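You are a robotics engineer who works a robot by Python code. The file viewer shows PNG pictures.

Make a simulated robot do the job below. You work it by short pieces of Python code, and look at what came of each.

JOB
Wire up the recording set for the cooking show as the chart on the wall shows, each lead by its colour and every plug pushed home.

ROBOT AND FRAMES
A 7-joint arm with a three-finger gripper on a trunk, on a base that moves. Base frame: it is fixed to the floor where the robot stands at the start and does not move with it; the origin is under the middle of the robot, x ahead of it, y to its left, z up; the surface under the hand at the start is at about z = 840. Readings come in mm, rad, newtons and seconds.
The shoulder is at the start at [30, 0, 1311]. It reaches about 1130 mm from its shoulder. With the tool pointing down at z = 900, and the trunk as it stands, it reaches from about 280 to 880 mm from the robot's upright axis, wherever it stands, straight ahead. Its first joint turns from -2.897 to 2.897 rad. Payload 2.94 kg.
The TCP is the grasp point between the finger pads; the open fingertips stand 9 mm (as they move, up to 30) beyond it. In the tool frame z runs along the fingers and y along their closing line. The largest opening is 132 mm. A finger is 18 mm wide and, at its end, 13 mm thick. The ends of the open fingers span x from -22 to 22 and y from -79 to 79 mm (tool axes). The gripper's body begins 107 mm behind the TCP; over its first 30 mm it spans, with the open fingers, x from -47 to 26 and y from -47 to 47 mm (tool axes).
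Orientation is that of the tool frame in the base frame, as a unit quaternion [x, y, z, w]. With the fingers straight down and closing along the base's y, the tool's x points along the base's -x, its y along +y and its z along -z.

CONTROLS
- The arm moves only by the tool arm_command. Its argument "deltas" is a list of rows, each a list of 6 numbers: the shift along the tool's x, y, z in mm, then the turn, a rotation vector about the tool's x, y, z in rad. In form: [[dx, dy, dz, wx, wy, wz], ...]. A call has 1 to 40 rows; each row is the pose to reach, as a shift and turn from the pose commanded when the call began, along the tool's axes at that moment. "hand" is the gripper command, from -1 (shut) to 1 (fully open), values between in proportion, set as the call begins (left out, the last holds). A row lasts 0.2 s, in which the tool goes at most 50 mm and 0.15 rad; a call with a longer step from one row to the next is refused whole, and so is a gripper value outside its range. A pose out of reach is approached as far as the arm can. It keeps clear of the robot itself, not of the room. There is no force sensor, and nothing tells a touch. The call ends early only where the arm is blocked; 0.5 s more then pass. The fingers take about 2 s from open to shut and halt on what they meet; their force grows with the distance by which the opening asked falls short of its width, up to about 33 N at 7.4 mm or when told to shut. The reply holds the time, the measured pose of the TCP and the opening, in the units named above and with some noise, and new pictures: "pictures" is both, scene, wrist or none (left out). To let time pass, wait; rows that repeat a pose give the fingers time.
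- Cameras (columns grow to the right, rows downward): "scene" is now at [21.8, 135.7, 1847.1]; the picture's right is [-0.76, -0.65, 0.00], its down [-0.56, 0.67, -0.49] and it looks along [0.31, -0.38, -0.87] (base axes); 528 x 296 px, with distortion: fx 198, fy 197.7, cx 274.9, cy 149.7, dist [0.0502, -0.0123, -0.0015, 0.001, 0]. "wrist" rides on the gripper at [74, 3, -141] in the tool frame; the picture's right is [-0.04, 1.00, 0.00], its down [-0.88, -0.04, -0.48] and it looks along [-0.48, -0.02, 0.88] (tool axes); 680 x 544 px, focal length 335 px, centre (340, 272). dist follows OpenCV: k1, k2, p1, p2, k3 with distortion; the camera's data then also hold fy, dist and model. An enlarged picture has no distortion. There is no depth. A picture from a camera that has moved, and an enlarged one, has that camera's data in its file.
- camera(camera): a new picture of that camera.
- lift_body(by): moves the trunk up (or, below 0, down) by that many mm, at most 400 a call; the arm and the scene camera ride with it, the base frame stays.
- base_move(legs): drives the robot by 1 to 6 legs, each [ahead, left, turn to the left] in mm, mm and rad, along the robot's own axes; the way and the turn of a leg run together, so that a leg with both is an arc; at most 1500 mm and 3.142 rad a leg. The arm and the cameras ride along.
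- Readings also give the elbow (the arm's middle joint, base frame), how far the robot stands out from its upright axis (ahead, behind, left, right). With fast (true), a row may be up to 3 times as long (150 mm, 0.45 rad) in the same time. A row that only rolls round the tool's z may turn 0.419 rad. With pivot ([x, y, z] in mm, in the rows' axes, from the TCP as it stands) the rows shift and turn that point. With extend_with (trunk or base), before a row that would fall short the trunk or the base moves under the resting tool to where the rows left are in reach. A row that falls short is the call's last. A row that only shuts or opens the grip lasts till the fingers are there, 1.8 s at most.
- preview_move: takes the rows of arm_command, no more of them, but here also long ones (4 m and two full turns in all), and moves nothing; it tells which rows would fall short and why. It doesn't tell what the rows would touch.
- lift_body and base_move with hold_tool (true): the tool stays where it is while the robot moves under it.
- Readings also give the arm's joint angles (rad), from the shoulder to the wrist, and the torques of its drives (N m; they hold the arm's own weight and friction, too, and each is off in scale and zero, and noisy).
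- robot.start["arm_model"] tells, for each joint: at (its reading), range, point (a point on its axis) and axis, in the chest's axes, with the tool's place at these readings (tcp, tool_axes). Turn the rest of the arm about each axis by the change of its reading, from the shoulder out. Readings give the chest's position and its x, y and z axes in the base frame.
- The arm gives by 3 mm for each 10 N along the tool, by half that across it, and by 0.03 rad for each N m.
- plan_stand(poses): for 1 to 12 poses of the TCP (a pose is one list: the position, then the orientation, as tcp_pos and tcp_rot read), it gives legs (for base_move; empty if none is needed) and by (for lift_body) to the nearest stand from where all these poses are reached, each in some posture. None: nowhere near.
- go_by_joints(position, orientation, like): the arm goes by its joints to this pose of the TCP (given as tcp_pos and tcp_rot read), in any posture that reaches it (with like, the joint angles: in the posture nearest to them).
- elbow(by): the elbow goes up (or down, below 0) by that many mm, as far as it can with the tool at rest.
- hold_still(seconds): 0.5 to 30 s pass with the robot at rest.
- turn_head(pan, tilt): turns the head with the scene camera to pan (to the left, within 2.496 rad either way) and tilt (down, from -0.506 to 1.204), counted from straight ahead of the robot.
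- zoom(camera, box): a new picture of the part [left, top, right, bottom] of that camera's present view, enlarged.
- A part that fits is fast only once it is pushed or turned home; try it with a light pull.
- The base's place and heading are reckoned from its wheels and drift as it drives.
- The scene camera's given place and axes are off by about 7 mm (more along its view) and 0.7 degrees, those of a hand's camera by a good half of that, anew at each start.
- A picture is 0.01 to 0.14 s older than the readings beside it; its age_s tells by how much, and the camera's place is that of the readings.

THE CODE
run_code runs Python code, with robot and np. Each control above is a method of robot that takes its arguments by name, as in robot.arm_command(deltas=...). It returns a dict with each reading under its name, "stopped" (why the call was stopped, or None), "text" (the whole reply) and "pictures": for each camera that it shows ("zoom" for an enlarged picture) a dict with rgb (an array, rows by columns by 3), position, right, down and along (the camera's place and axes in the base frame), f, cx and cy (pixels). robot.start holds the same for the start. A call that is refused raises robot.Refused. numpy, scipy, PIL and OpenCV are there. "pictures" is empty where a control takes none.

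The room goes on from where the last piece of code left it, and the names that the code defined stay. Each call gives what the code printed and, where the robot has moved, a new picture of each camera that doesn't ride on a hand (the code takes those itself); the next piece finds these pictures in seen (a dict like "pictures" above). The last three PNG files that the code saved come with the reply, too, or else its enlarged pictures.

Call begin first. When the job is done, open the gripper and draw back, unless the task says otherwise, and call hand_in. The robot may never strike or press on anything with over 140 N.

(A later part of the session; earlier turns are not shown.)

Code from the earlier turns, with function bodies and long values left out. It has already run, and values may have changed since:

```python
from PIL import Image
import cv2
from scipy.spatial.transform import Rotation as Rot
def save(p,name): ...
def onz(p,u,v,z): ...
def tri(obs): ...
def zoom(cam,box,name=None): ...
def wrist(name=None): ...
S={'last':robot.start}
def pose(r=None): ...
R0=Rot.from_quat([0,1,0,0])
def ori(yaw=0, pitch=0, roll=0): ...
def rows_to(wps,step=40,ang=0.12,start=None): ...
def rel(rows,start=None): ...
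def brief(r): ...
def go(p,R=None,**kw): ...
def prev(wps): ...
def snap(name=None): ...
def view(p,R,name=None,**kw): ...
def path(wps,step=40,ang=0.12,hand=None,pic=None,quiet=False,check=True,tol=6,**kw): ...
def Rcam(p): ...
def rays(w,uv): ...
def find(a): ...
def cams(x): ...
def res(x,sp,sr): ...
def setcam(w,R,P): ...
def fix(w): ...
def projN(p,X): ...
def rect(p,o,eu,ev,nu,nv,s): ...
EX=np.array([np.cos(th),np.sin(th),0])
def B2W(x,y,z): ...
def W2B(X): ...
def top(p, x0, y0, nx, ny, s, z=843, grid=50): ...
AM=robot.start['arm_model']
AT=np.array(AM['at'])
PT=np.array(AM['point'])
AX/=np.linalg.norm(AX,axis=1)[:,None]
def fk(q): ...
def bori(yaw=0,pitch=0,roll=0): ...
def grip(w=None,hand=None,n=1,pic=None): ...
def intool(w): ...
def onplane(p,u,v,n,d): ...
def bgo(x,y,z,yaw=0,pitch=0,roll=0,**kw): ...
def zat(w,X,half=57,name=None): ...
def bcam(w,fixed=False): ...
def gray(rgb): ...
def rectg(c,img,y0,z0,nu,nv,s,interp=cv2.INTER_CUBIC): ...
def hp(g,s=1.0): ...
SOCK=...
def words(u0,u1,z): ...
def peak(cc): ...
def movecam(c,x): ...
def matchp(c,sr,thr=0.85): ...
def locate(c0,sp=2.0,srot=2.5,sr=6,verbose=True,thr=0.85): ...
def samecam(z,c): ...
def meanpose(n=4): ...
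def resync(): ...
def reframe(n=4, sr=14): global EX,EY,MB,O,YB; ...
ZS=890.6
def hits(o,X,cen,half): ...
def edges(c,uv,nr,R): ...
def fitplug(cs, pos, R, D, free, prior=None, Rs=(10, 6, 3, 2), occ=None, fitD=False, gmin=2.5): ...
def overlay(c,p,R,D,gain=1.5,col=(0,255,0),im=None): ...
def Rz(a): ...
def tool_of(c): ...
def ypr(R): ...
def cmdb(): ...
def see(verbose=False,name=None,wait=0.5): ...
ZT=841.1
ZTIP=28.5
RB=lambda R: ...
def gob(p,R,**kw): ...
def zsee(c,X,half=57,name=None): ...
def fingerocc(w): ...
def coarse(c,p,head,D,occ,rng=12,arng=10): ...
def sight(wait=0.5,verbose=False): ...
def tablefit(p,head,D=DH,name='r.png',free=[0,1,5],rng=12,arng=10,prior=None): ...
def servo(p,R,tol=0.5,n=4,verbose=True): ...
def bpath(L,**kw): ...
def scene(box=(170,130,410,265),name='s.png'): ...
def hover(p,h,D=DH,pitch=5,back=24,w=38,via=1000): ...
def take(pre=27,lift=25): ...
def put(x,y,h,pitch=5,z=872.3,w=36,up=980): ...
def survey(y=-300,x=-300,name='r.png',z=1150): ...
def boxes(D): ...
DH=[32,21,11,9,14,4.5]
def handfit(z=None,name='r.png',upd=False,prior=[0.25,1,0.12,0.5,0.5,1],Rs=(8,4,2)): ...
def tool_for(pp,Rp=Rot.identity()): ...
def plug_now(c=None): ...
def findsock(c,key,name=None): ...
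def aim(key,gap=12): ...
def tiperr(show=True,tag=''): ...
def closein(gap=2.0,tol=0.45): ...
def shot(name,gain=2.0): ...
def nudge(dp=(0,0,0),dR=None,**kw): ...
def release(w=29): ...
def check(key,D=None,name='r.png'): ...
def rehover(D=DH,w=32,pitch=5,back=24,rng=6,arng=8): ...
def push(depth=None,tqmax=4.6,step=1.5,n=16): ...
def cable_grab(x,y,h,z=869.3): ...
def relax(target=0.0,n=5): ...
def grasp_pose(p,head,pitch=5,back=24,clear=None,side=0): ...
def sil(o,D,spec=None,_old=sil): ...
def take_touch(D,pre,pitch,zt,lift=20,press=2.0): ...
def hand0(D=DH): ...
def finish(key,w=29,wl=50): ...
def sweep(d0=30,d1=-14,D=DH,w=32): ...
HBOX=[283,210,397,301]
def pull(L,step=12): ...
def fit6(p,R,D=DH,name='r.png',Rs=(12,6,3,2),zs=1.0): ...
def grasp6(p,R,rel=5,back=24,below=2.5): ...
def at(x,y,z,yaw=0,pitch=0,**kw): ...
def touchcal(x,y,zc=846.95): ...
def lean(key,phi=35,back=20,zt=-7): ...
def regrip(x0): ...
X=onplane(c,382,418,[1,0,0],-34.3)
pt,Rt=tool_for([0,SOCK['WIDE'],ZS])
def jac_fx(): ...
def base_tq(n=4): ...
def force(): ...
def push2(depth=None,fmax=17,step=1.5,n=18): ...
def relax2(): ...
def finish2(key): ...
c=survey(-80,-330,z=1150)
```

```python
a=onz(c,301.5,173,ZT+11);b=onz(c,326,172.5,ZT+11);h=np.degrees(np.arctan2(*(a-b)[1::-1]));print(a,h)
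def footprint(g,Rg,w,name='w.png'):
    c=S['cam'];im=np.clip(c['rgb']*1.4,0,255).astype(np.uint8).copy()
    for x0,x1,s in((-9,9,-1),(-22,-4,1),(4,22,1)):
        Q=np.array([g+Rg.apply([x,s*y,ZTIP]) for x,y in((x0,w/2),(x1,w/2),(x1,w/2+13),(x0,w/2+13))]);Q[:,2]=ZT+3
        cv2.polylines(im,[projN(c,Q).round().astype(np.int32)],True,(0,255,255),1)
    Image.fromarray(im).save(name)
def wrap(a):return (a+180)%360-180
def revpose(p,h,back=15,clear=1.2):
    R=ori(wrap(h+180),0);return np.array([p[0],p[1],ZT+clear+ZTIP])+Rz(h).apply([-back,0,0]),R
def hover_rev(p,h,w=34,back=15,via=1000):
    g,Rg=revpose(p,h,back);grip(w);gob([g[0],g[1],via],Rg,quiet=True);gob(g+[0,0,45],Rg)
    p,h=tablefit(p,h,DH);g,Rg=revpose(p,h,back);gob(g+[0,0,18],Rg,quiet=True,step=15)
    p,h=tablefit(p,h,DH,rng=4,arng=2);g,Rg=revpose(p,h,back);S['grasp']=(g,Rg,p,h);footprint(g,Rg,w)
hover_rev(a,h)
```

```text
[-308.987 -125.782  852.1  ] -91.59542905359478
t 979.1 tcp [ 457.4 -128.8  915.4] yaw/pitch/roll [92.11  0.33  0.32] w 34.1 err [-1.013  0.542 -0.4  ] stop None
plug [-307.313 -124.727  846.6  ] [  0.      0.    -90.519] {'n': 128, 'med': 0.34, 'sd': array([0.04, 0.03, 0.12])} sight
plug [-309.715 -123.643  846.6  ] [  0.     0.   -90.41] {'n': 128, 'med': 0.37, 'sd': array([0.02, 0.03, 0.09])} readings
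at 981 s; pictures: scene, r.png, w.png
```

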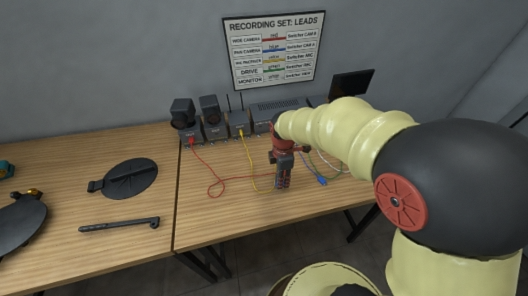

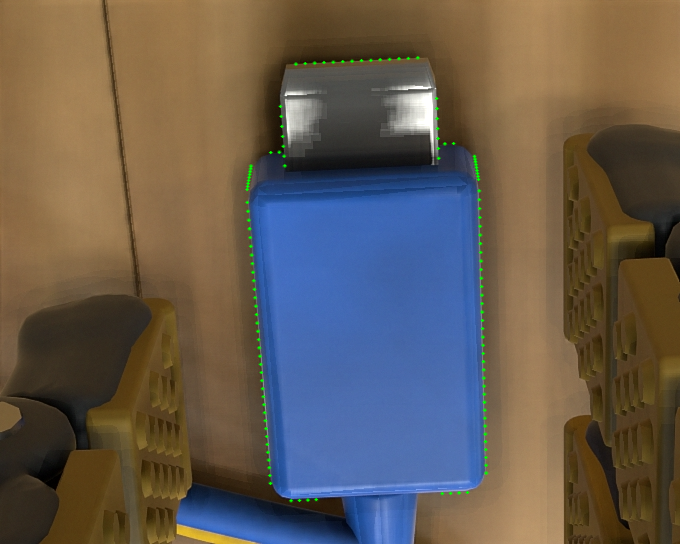

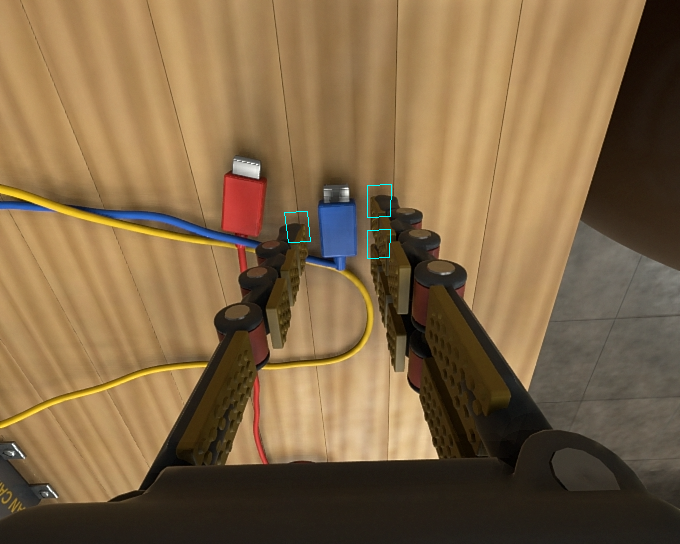

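```python
def take_rough(pre=27,lift=25):
    g,Rg,p,h=S['grasp'];pm,Rm=tool_of(S['cam']);nudge(g+[0,0,6]-pm,Rg*Rm.inv(),step=8);grip(pre);nudge([0,0,-6],step=3)
    grip(hand=-1);sight(0.8);print('width',S['last']['width']);nudge([0,0,lift],step=8);sight();zoom('wrist',[283,190,397,281],'z1.png')
take_rough()
bpath([(-315,-150,915,60,0),(-340,-195,915,15,0),(-385,-200,895,0,0)],step=12,ang=0.08)
put(-385,-200,0,pitch=0,z=871.3,up=980)
bpath([(-290,-130,1010,-60,5)],quiet=True);grip(hand=1);c=sight();save(c,'w.png');z=zsee(c,[-255,-125,847],57,'z2.png')
```

```text
width 21.1
t 992.2 tcp [ 388.9 -221.4  895. ] yaw/pitch/roll [ 3.9  -0.35 -0.1 ] w 20.6 err [0.755 2.084 0.   ] stop None
put err [ 1.455 -1.568  1.439]
at 1004 s; pictures: scene, z1.png, w.png, z2.png
```

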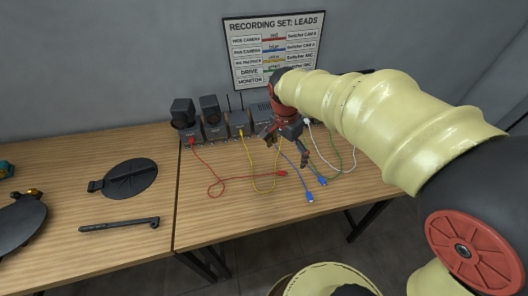

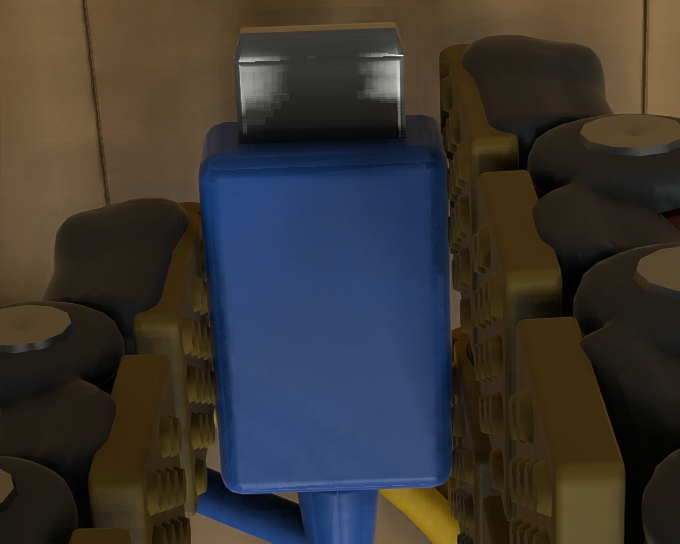

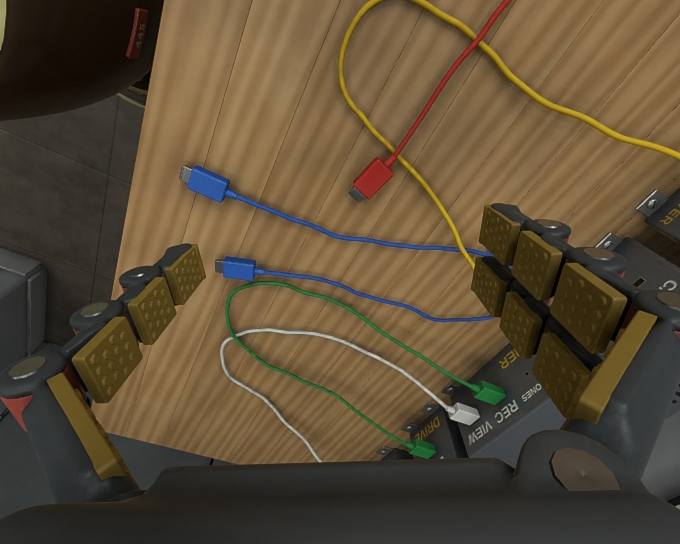

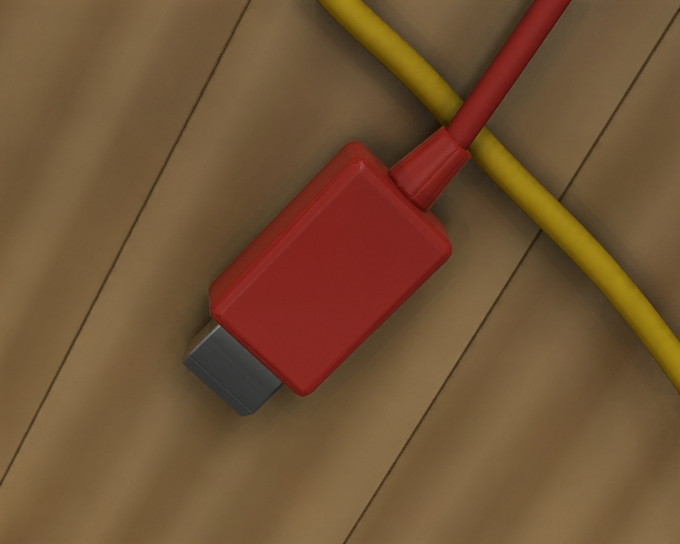

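```python
a=onz(z,260,357,ZT+11);b=onz(z,406,206,ZT+11);h=np.degrees(np.arctan2(*(a-b)[1::-1]));print(a,h)
p,h=hover(a,h,D=DH,w=32);p6,R6=fit6(p,Rz(h),zs=1,name='r0.png')
```

```text
[-260.61  -140.535  852.1  ] -104.61332713143112
t 1008.4 tcp [ 510.7 -128.7  917. ] yaw/pitch/roll [-100.98    4.84   -0.43] w 31.6 err [-2.507  1.083 -0.409] stop None
plug [-261.041 -141.098  846.6  ] [   0.       0.    -105.552] {'n': 138, 'med': 0.97, 'sd': array([0.06, 0.05, 0.16])} readings
 servo 0 err [ 1.47 -1.56  0.64] [-0.08 -0.22  0.29] False
 servo 1 err [ 0.92  0.83 -0.77] [-0.01 -0.25 -0.22] False
 servo 2 err [-0.51  0.51  0.97] [-0.29  0.27  0.29] False
plug [-261.613 -142.122  846.6  ] [   0.       0.    -105.434] {'n': 140, 'med': 0.48, 'sd': array([0.03, 0.03, 0.1 ])} readings
[-261.826 -142.747  845.282] [  -0.151    2.096 -105.465] {'n': 140, 'med': 0.27, 'sd': array([0.06, 0.1 , 0.18, 0.43, 0.24, 0.09])} False
at 1013 s; pictures: scene, r.png, w.png, r0.png
```

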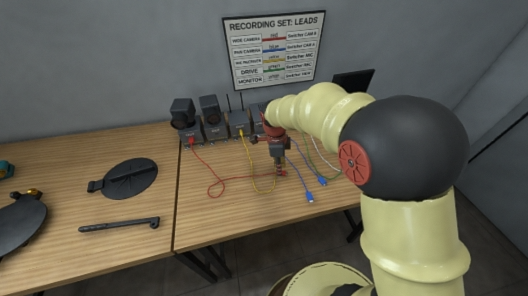

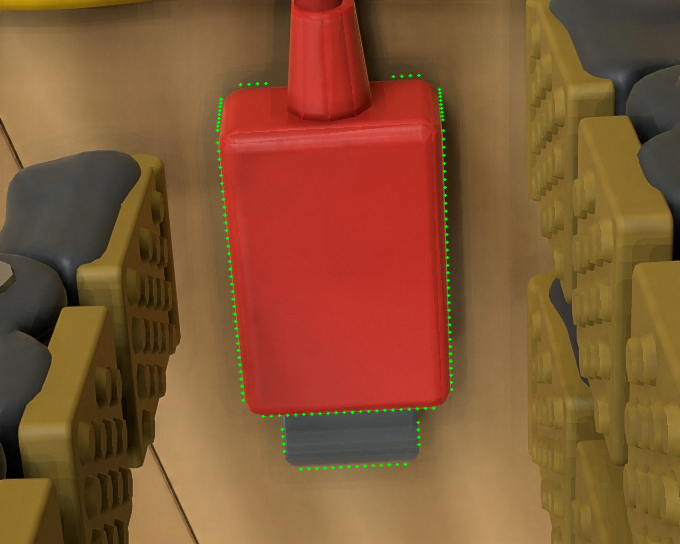

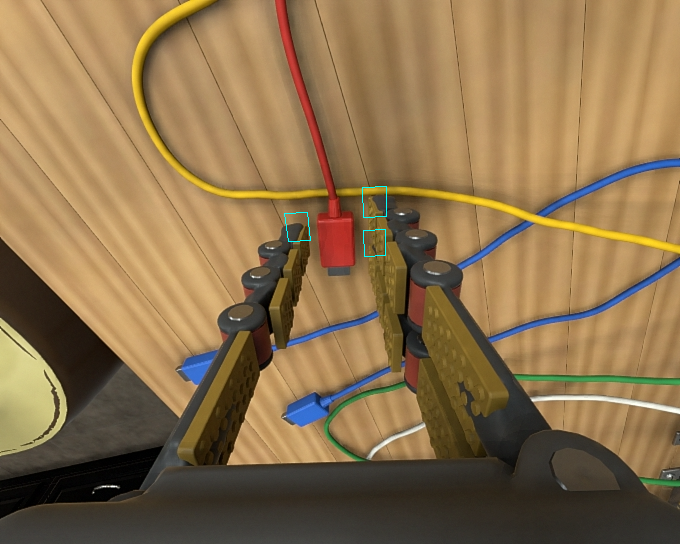

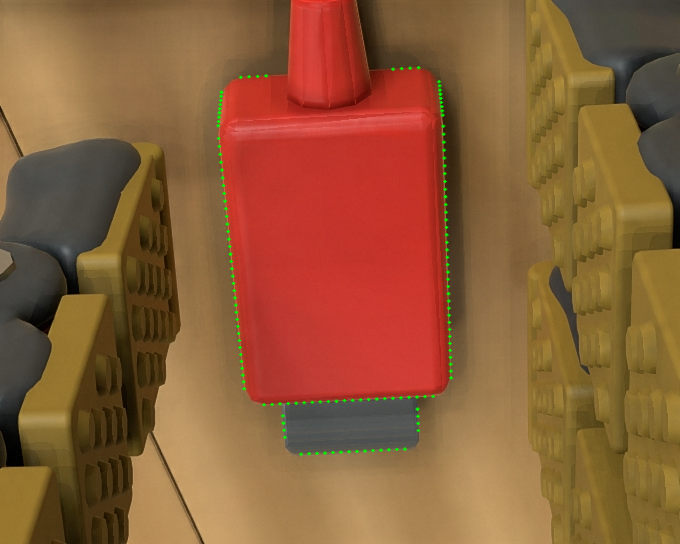

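```python
g,Rg=grasp_pose(p,h,3.5,24.5,0.6);f=Rz(h).apply([1,0,0]);pm,Rm=tool_of(S['cam'])
nudge(g+f*8+[0,0,8]-pm,Rg*Rm.inv(),step=8);grip(27);nudge([0,0,-8],step=3);nudge(-f*8,step=2)
p2,h2=tablefit(p,h,DH,rng=5,arng=4,name='r0.png');pm,Rm=tool_of(S['cam']);print('plug in tool',Rm.inv().apply(p2-pm),pm-g,h2-h);save(S['cam'],'w.png')
```

```text
plug [-259.999 -137.879  846.6  ] [   0.       0.    -106.256] {'n': 131, 'med': 0.67, 'sd': array([0.04, 0.03, 0.1 ])} readings
plug in tool [-20.692  -0.346  25.319] [ 0.806  0.312 -0.915] -0.8219283422356796
at 1018 s; pictures: scene, r0.png, w.png
```

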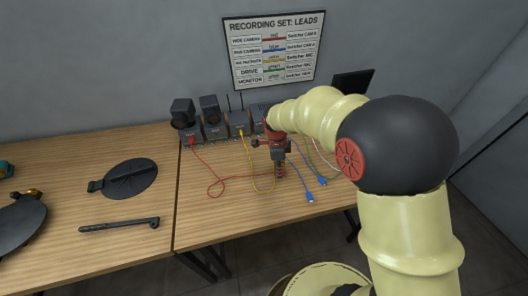

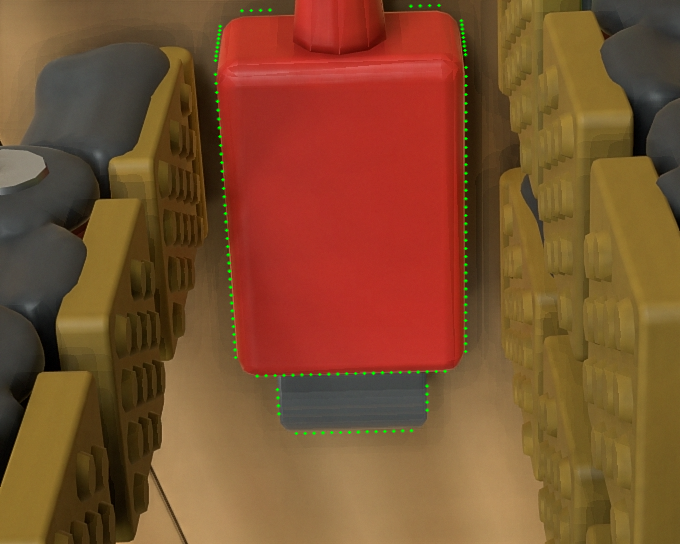

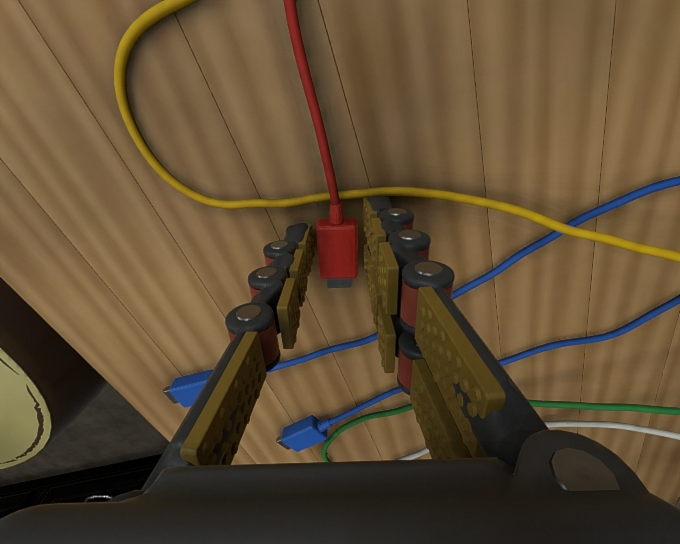

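```python
for i in range(3):
    nudge(-f*5,step=5);p2,h2=tablefit(p2,h2,DH,rng=5,arng=4,name='r0.png');pm,Rm=tool_of(S['cam']);q=Rm.inv().apply(p2-pm);print('plug in tool',q,h2-h)
    if q[0]<-23.2:break
save(S['cam'],'w.png')
```

```text
plug [-260.105 -135.499  846.6  ] [   0.       0.    -106.052] {'n': 138, 'med': 0.42, 'sd': array([0.03, 0.03, 0.08])} readings
plug in tool [-21.819   0.352  26.155] -0.6179000161245369
plug [-259.413 -134.81   846.6  ] [   0.       0.    -107.568] {'n': 98, 'med': 0.79, 'sd': array([0.07, 0.05, 0.19])} readings
plug in tool [-27.755   0.036  25.832] -2.1333982636528788
at 1020 s; pictures: scene, r0.png, w.png
```

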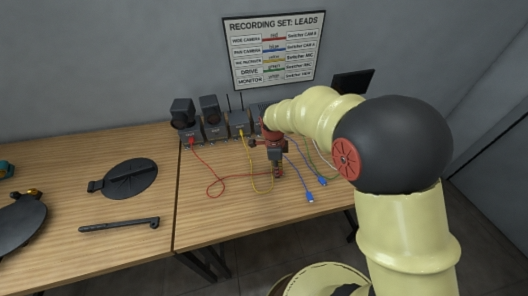

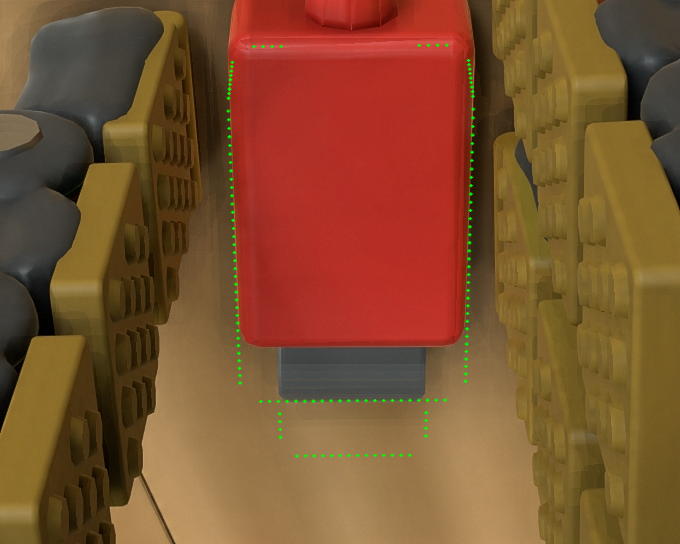

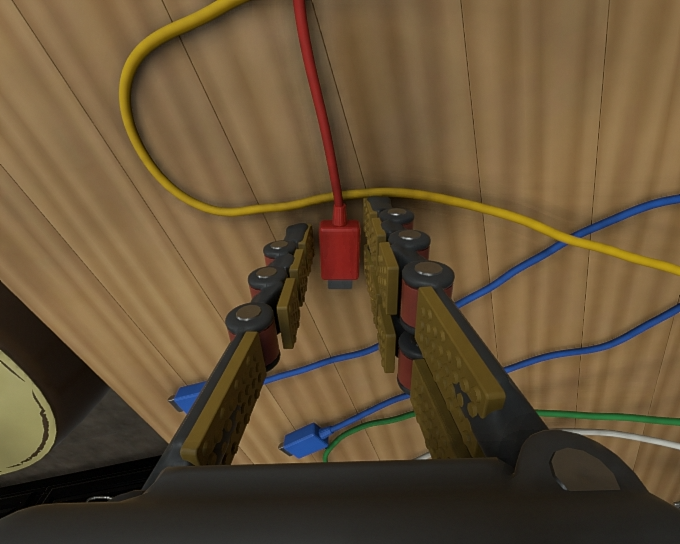

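```python
grip(hand=-1);sight(1.0);print(S['last']['width']);nudge([0,0,25],step=8);sight()
S['D']=DH;S['inh']=(np.array([-22.3,0.3,26.8]),R0.inv()*Rot.from_euler('y',5.3,degrees=True))
inh=handfit(name=None,upd=True,prior=[3,2,0.3,1,1,2],Rs=(20,10,5,3,2));print(inh[0],(R0*inh[1]).as_euler('xyz',degrees=True))
bpath([(-215,-125,950,-85,5),(-150,-115,960,-45,5),(-90,-80,930,-10,5)],step=15,ang=0.08);c=sight();save(c,'w.png')
inh=handfit(name='r.png',upd=True,prior=[3,2,0.3,1,1,2]);print(inh[0],(R0*inh[1]).as_euler('xyz',degrees=True))
```

```text
21.4
 hand shift [ 0.8  -0.07 -0.17] [-0.09 -0.25 -0.36] 140 0.59
[-23.104   0.233  26.971] [-0.12   5.045 -0.361]
t 1028.9 tcp [675.3 -83.  929.3] yaw/pitch/roll [-6.19  4.82  0.03] w 21.4 err [ 0.878  0.948 -0.7  ] stop None
 hand shift [ 0.16 -0.19 -0.28] [-0.36 -0.16 -0.54] 140 0.47
[-23.261   0.044  27.253] [-0.524  4.885 -0.898]
at 1030 s; pictures: scene, w.png, r.png
```

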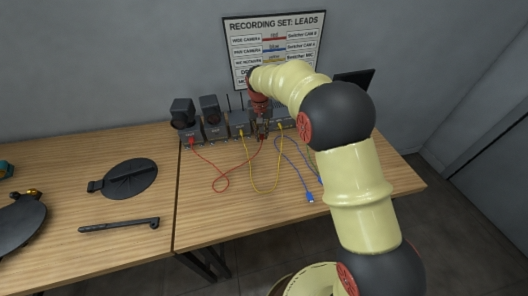

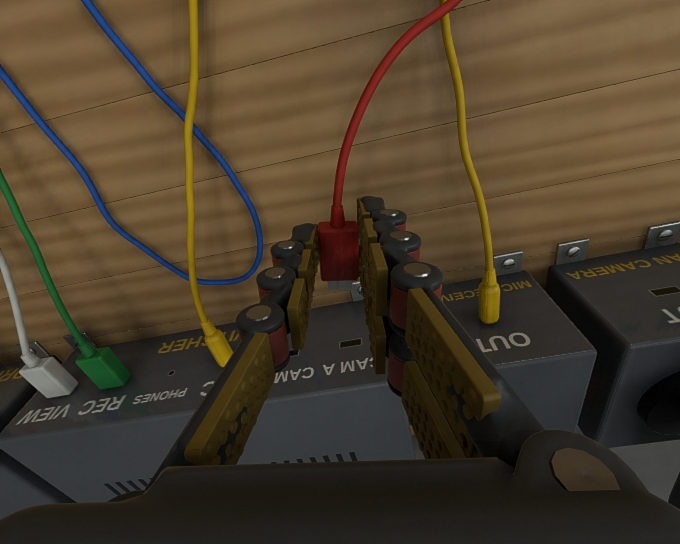

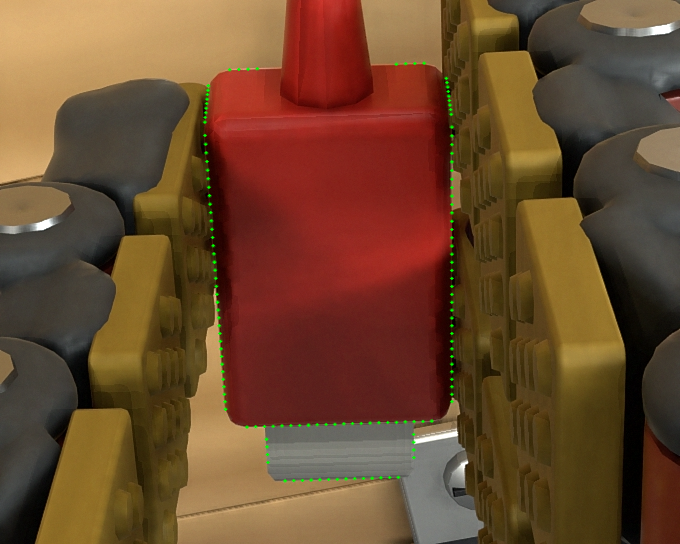

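```python
def touchcal(x,y,zc=846.95,nose=4):
    pt,Rt=tool_for([x,y,zc],Rot.from_euler('y',nose,degrees=True));gob(pt+[0,0,10],Rt,step=12,quiet=True);pm,Rm=tool_of(sight());nudge(pt+[0,0,2.5]-pm,Rt*Rm.inv(),step=4);zs=[]
    for i in range(8):
        nudge([0,0,-1]);sight();p,R=plug_now();zs.append(p[2]);print(cmdb()[0][2].round(2),p,R.as_euler('xyz',degrees=True).round(2),S['last']['joint torques'][1:6])
        if i>=2 and zs[-3]-zs[-1]<0.25:break
    c=S['cam'];p,R=plug_now();d=p-c['position'];k=(zc-p[2])/d[2];pt,Rt=tool_of(c);print('height correction',round(zc-p[2],2))
    nudge([0,0,25],step=8);sight();return (Rt.inv().apply(p+d*k-pt),S['inh'][1])
S['inh']=touchcal(-55,-80);print(S['inh'][0])
inh=handfit(name=None,upd=True,prior=[0.5,1,0.05,0.5,0.5,1]);print(inh[0],(R0*inh[1]).as_euler('xyz',degrees=True))
aim('CAMB');base_tq()
```

```text
876.57 [-55.413 -79.531 848.197] [-0.07  4.37  0.19] [-30.87, -24.41, -12.81, 0.17, 0.16]
875.57 [-55.568 -79.369 847.345] [-0.07  4.38  0.18] [-30.69, -24.29, -12.66, 0.12, 0.08]
874.57 [-55.712 -79.224 846.504] [-0.07  4.4   0.18] [-30.6, -24.67, -12.85, 0.08, 0.05]
873.57 [-54.911 -79.264 845.776] [-0.13  4.26  0.17] [-29.41, -23.02, -12.15, 0.22, 0.34]
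872.57 [-55.036 -79.522 845.748] [-0.03  4.15  0.23] [-27.61, -21.93, -11.37, -0.12, 0.4]
871.57 [-54.929 -79.62  845.716] [-0.13  3.95  0.19] [-26.39, -21.11, -11.14, 0.13, 0.0]
height correction 1.23
[-22.568   0.075  26.007]
 hand shift [-0.04  0.   -0.02] [0.08 0.29 0.1 ] 140 0.57
[-22.524   0.08   26.03 ] [-0.437  5.171 -0.803]
t 1044.0 tcp [ 723.2 -137.3  912.6] yaw/pitch/roll [4.26 4.94 0.28] w 21.4 err [ 0.834  0.427 -1.89 ] stop None
 servo 0 err [ 0.31 -0.89  2.36] [-0.03 -0.21  0.29] True
 servo 1 err [-0.17  0.03 -0.66] [-0.46 -0.12 -0.19] True
 servo 2 err [ 0.16 -0.09  0.32] [ 0.21  0.15 -0.17] True
locate n 15 d [-0.73  0.74  1.32  1.51 -0.77 -0.03] sd [0.18 0.18 0.15 0.53 1.11 0.48] rms 0.032
 hand shift [ 0.1   0.07 -0.1 ] [-0.08 -0.35  0.04] 140 0.82
 socket CAMB [ 0.    0.18 -0.05] ncc 0.95
tip - socket [-12.105  -0.075  -0.183] plug rpy [-0.216 -0.149  0.17 ]
baseline [ -0.065 -31.01  -24.54  -13.512   0.13   -0.12    0.005] per N [ 0.013 -0.078 -0.286 -0.417 -0.004 -0.29   0.   ]
at 1049 s; pictures: scene, w.png, z1.png
```

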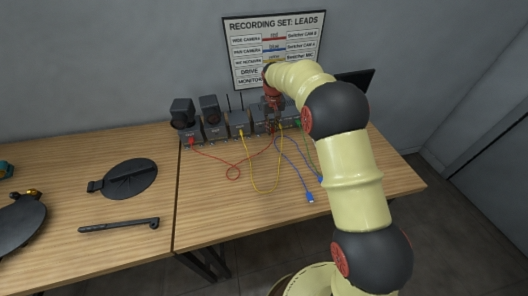

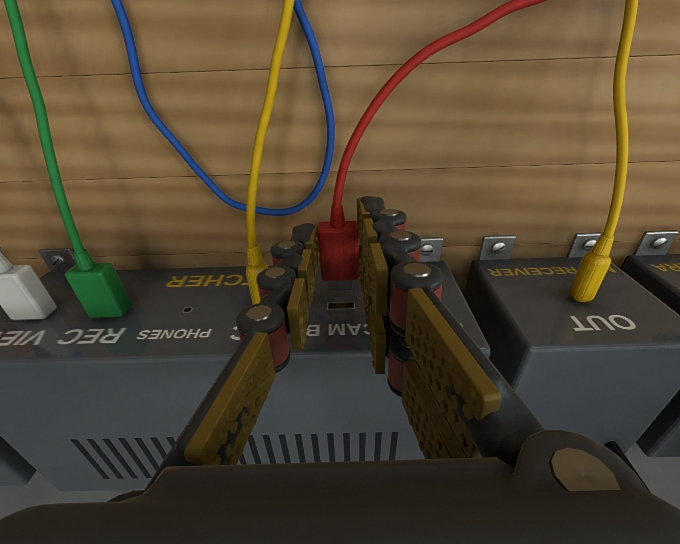

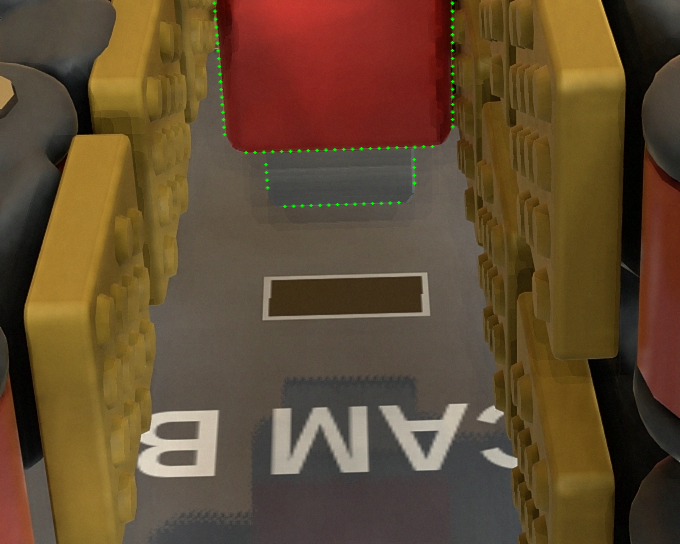

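```python
S['sock']=S['sock']+[0,0,0.15]
closein();e=push2(depth=4.2,step=1.3);relax2()
if e[0]>3.5:
    p0,Rp=plug_now();grip(27);sight(0.8);nudge([-3,0,0]);c=sight();grip(hand=-1);c=sight(1.0);pt,Rt=tool_of(c)
    S['inh']=(Rt.inv().apply(p0-pt),Rt.inv()*Rp);print(S['inh'][0],S['last']['width'])
    z=samecam(zoom('wrist',HBOX),c);q=fitplug([z],p0,Rp,DH,[0,1,4,5],Rs=(14,8,4,2),occ=lambda c,Xw,X,spec:spec[:,0]>0,prior=np.array([2,1,0.5,1]));print(q[0],q[3])
    S['inh']=(Rt.inv().apply(q[0]-pt),Rt.inv()*q[1]);print(S['inh'][0]);Image.fromarray(overlay(z,q[0],q[1],DH,2)).save('r.png')
    e=push2();shot('z2.png')
```

```text
tip [-12.05  -0.07  -0.3 ] rpy [-0.21 -0.16  0.18] cmd [ -45.58 -137.75  916.39] w 21.4 fix True tq [-0.09, -31.32, -24.94, -13.63, 0.11, -0.12, 0.08]
 tip [-2.29  0.15  0.46] rpy [-0.25 -0.16  0.14] cmd [ -35.53 -137.68  916.69] w 21.4 fix True tq [-0.42, -31.66, -24.97, -14.05, 0.09, -0.09, 0.05]
 tip [-2.34  0.35 -0.41] rpy [-0.26 -0.14  0.13] cmd [ -35.53 -137.79  916.37] w 21.4 fix True tq [-0.04, -31.42, -24.93, -13.64, 0.14, -0.13, 0.03]
tip [-1.23 -0.1  -0.14] F -0.1 [-0.2 -0.2  0.1] 21.4 True
tip [-0.14 -0.19  0.21] F 0.5 [-0.3 -0.2  0.1] 21.4 True
tip [ 0.8  -0.32  0.2 ] F 2.2 [-0.2 -0.1  0.2] 21.4 True
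tip [ 1.73 -0.47  0.21] F 3.5 [-0.2  0.   0.2] 21.4 True
tip [ 2.28 -0.39  0.2 ] F 5.7 [-0.3  0.1  0.1] 21.4 True
tip [ 3.24 -0.15  0.19] F 7.1 [-0.3  0.2  0.1] 21.4 True
tip [ 3.73 -0.15  0.19] F 8.9 [-0.3  0.3  0.1] 21.4 True
tip [ 4.52 -0.12  0.16] F 11.5 [-0.3  0.3  0.1] 21.4 True
relax [ 4.55 -0.11  0.18] 5.1
relax [ 4.54 -0.12  0.21] -2.6
relax [ 4.54 -0.12  0.22] -1.3
[-25.678  -0.313  26.095] 21.4
[  -4.532 -136.079  890.89 ] {'n': 116, 'med': 0.59, 'sd': array([0.05, 0.04, 0.4 , 0.12])}
[-25.613  -0.141  26.089]
tip [ 4.47 -0.05  0.27] F 2.7 [-0.3 -0.5 -0.3] 21.4 True
tip [ 4.48 -0.08  0.25] F 5.8 [-0.2 -0.3 -0.3] 21.4 True
tip [ 4.55 -0.1   0.2 ] F 11.9 [-0.3 -0.  -0.3] 21.4 True
tip [ 7.35 -0.15  0.26] F 9.8 [-0.3 -0.1 -0.4] 21.4 True
tip [ 8.62 -0.16  0.26] F 9.6 [-0.3 -0.1 -0.3] 21.4 True
tip [ 8.81 -0.14  0.28] F 11.9 [-0.3  0.1 -0.3] 21.4 True
tip [ 8.89 -0.2   0.22] F 15.1 [-0.2  0.3 -0.3] 21.4 True
at 1074 s; pictures: scene, r.png, z2.png
```

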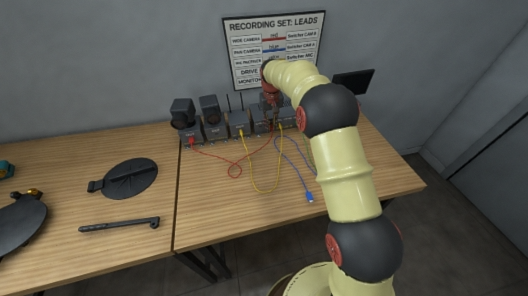

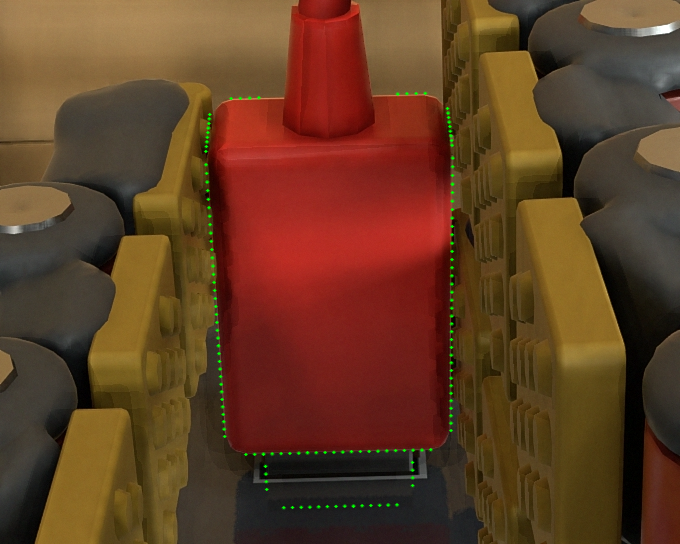

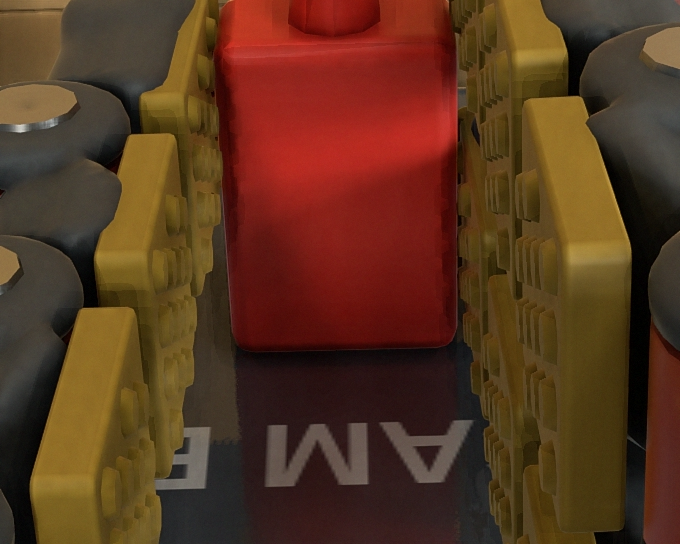

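```python
def finish3(key,w=28,wl=44):
    nudge([0.8,0,0]);print(tiperr(False),force());relax2();nudge([-1.5,0,0]);print('pull',tiperr(False),force());nudge([2.2,0,0]);print(tiperr(False),force());relax2()
    release(w);grip(wl);check(key,name='z1.png')
finish3('CAMB')
bpath([(-130,-136,1020,0,5)],quiet=True);c=survey(-60,-300,z=1130);save(c,'w.png')
```

```text
[ 8.939 -0.23   0.18 ] 19.49677363822433
relax [ 8.94 -0.24  0.23] 11.9
relax [ 8.89 -0.26  0.29] 5.3
relax [ 8.82 -0.27  0.32] -2.7
relax [ 8.81 -0.28  0.31] -1.3
pull [ 8.8   -0.285  0.323] -3.8883787836988537
[ 8.797 -0.296  0.302] 2.4530219519210217
relax [ 8.79 -0.3   0.31] 0.9
CAMB body front at [-0.08  0.11  0.  ] [ 0.    0.   -0.11] {'n': 118, 'med': 0.37, 'sd': array([0.03, 0.04, 0.13])}
at 1091 s; pictures: scene, z1.png, r.png, w.png
```

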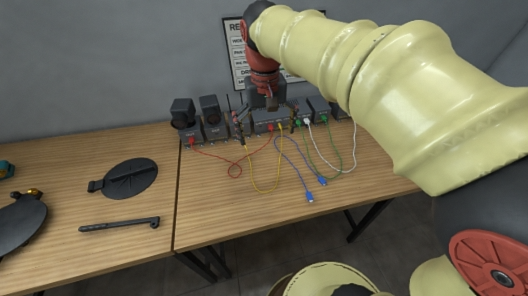

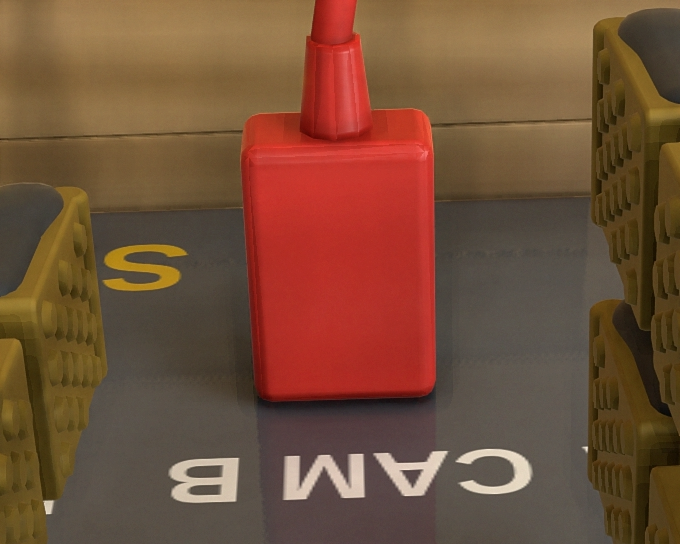

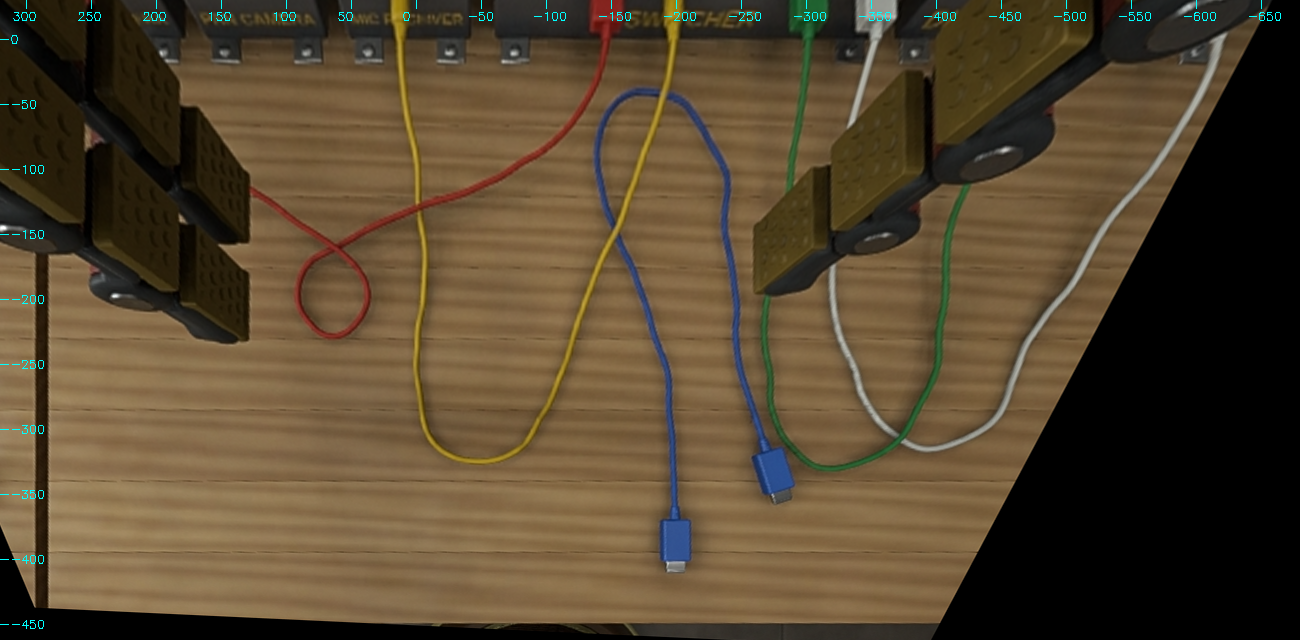

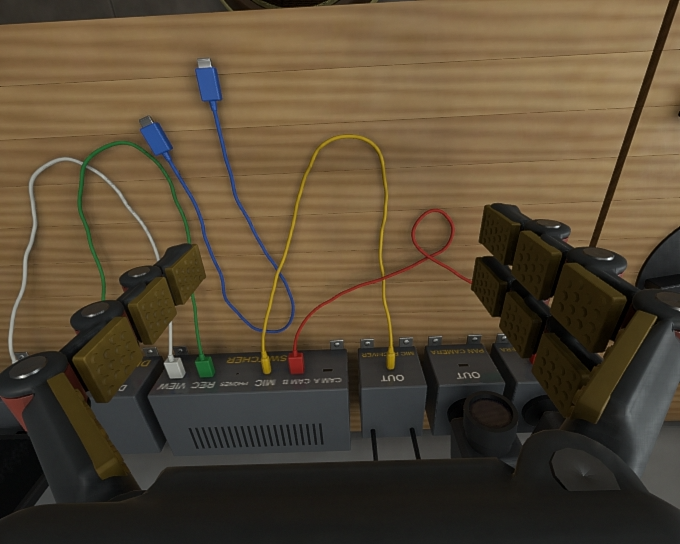

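```python
a=onz(c,206,68,ZT+11);b=onz(c,210,99,ZT+11);h=np.degrees(np.arctan2(*(a-b)[1::-1]));print(a,h)
hover_rev(a,h,via=1020)
```

```text
[-400.05  -195.294  852.1  ] 175.25034041798244
t 1095.7 tcp [ 388.1 -218.4  915.2] yaw/pitch/roll [-1.26 -0.58  0.22] w 33.6 err [ 0.289  1.635 -0.6  ] stop None
plug [-399.398 -198.167  846.6  ] [   0.       0.    -179.751] {'n': 127, 'med': 0.31, 'sd': array([0.05, 0.04, 0.12])} readings
plug [-400.432 -199.774  846.6  ] [   0.       0.    -179.684] {'n': 118, 'med': 0.51, 'sd': array([0.03, 0.03, 0.1 ])} readings
at 1098 s; pictures: scene, r.png, w.png
```

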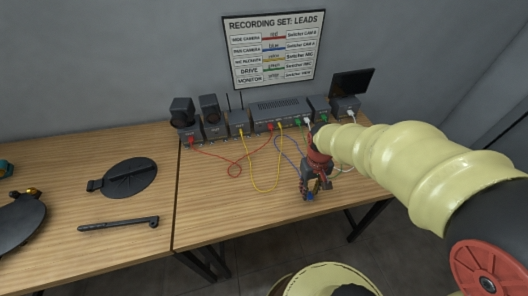

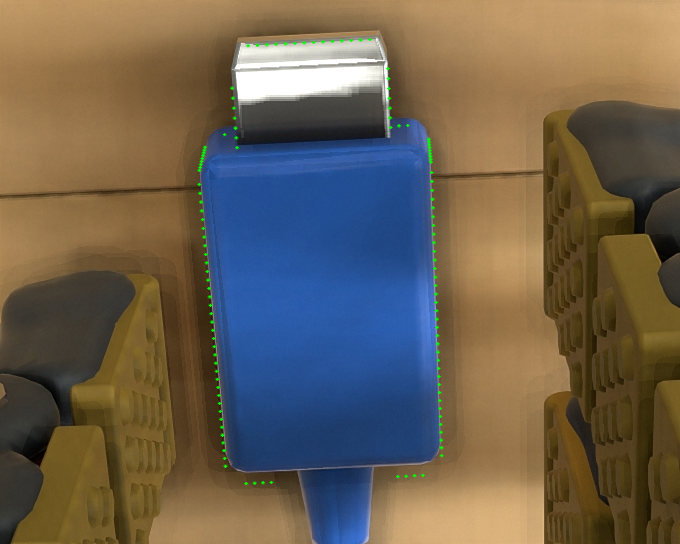

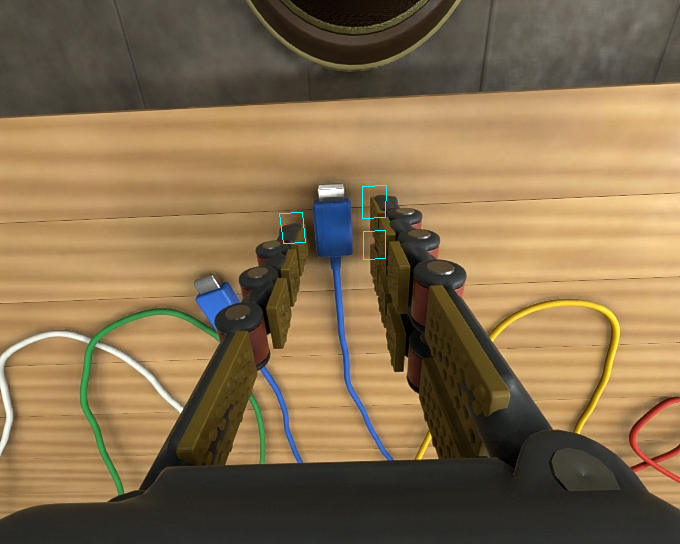

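```python
take_rough()
pull([(-360,-215,980,0,0),(-330,-230,1100,-10,0),(-320,-235,1200,-30,0),(-320,-235,1260,-45,0)],step=14);c=sight();save(c,'w.png');scene((220,110,400,211))
```

```text
width 20.7
(-360, -215, 980, 0, 0) [0.01, 0.08, 0.09] [ 0.1  -0.34  0.47  1.9   0.01  1.11 -0.18]
(-330, -230, 1100, -10, 0) [0.08, 0.04, 0.1] [ 0.13 -0.25  0.33  1.68  0.    1.39 -0.02]
(-320, -235, 1200, -30, 0) [0.11, 0.07, -0.01] [ 0.13 -0.16  0.22  1.48  0.    1.62  0.32]
(-320, -235, 1260, -45, 0) [0.13, 0.22, 0.05] [ 0.13 -0.1   0.15  1.34  0.    1.76  0.59]
at 1112 s; pictures: scene, z1.png, w.png, s.png
```

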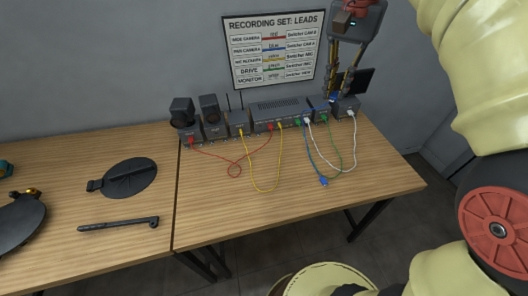

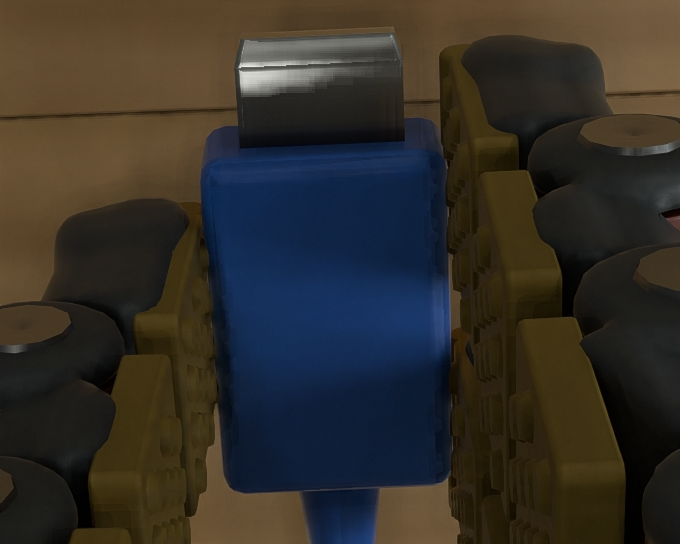

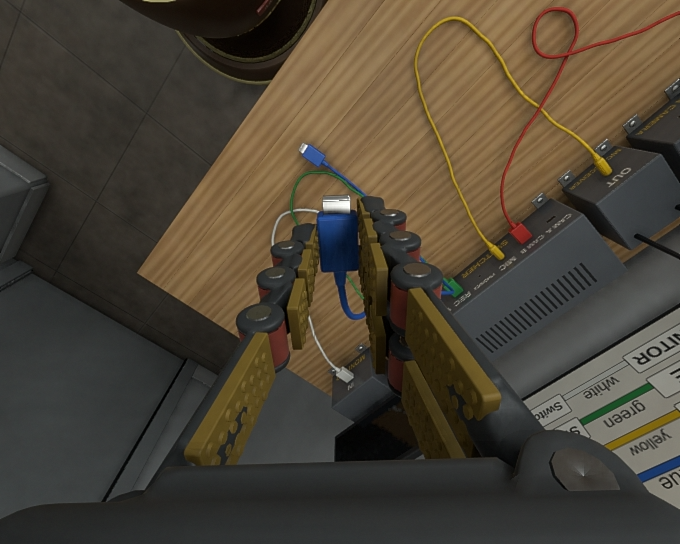

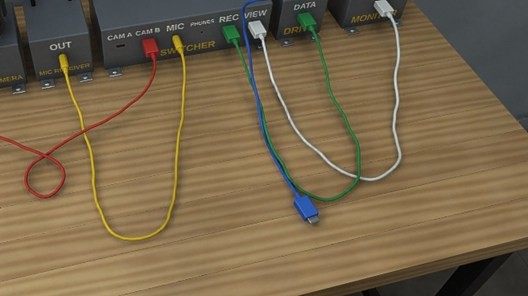

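```python
pull([(-340,-80,1250,-60,0),(-350,60,1240,-75,0),(-355,170,1240,-90,0),(-355,220,1240,-90,0)],step=14);c=sight();save(c,'w.png')
```

```text
(-340, -80, 1250, -60, 0) [0.28, 0.04, -0.01] [-0.23 -0.17  0.17  1.42  0.01  1.73  1.22]
(-350, 60, 1240, -75, 0) [0.21, 0.04, -0.01] [-0.56 -0.09  0.17  1.35  0.    1.71  1.8 ]
(-355, 170, 1240, -90, 0) [0.18, 0.08, 0.0] [-0.75  0.06  0.14  1.21  0.01  1.73  2.26]
(-355, 220, 1240, -90, 0) [0.14, 0.02, 0.02] [-0.82  0.15  0.12  1.11  0.01  1.76  2.33]
at 1123 s; pictures: scene, w.png
```

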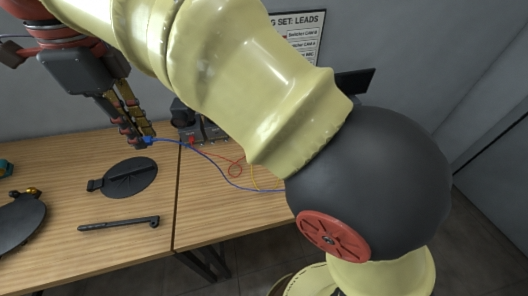

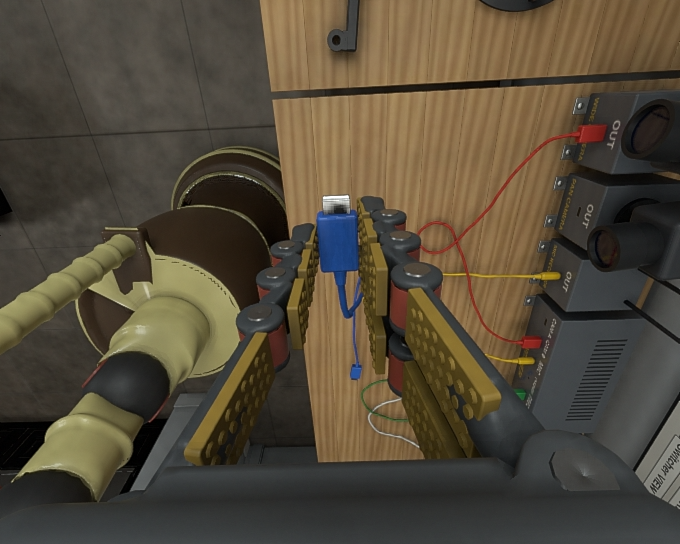

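```python
pull([(-350,240,1120,-95,0),(-320,240,1000,-110,0),(-250,230,930,-122,0)],step=14)
put(-225,225,-122,pitch=0,z=871.3,w=50,up=1000)
bpath([(-260,170,1030,-30,0),(-270,150,1030,40,5)],quiet=True);grip(hand=1);c=sight(1.0);save(c,'w.png');z=zsee(c,[-220,235,847],70,'z2.png')
```

```text
(-350, 240, 1120, -95, 0) [0.11, -0.07, 0.04] [-0.84  0.09  0.26  1.32  0.01  1.48  2.44]
(-320, 240, 1000, -110, 0) [-0.06, 0.02, 0.11] [-0.81  0.11  0.38  1.43  0.01  1.22  2.66]
(-250, 230, 930, -122, 0) [0.06, 0.04, 0.01] [-0.72  0.25  0.41  1.35  0.01  1.13  2.78]
put err [ 0.95  -1.907  1.068]
at 1146 s; pictures: scene, w.png, z2.png
```

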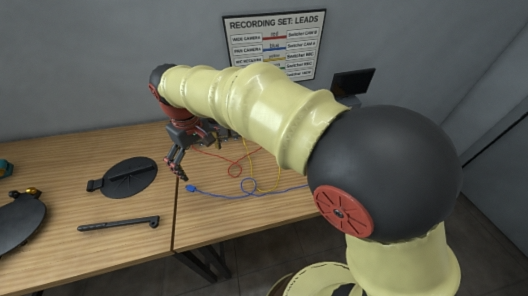

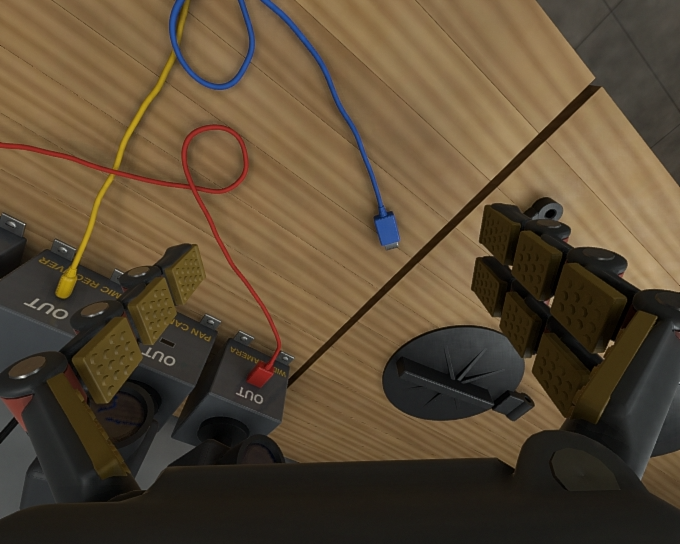

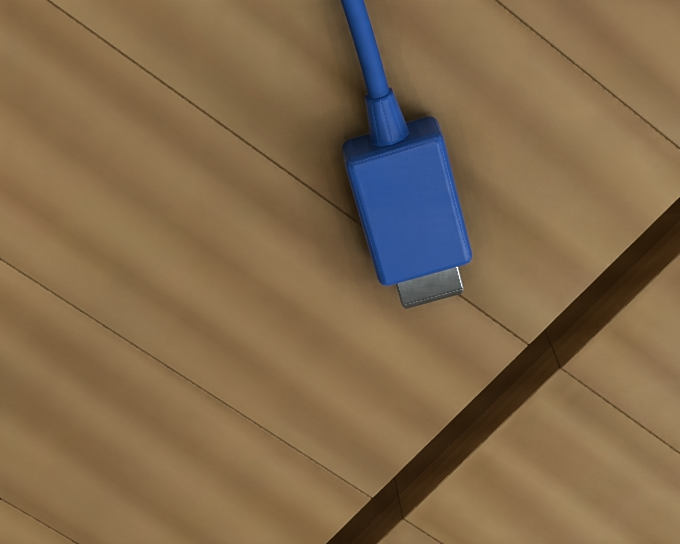

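```python
a=onz(z,427,274,ZT+11);b=onz(z,397,149,ZT+11);h=np.degrees(np.arctan2(*(a-b)[1::-1]));print(a,h)
p,h=hover(a,h,D=DH,w=34);p6,R6=fit6(p,Rz(h),zs=1.5,name='r0.png',Rs=(16,10,6,3,2))
print('lowest corner',min((p6+R6.apply([x,y,-5.5]))[2] for x in(-31,-1) for y in(-9.5,9.5)))
```

```text
[-232.843  248.098  852.1  ] 53.74819247813832
t 1150.3 tcp [496.3 212.2 918.3] yaw/pitch/roll [57.46  5.04  0.37] w 34.5 err [0.62  0.742 0.891] stop None
plug [-232.102  248.591  846.6  ] [ 0.     0.    54.832] {'n': 140, 'med': 0.18, 'sd': array([0.03, 0.03, 0.1 ])} sight
 servo 0 err [-0.93 -1.78 -0.9 ] [-0.28 -0.45  0.14] True
 servo 1 err [-0.31  0.    0.15] [-0.18  0.08  0.2 ] True
plug [-232.21   248.876  846.6  ] [ 0.     0.    54.772] {'n': 140, 'med': 0.3, 'sd': array([0.03, 0.03, 0.08])} sight
[-232.147  248.93   846.408] [-0.212  0.688 54.744] {'n': 140, 'med': 0.27, 'sd': array([0.08, 0.09, 0.18, 0.41, 0.27, 0.08])} True
lowest corner 840.8848946316554
at 1154 s; pictures: scene, r.png, w.png, r0.png
```

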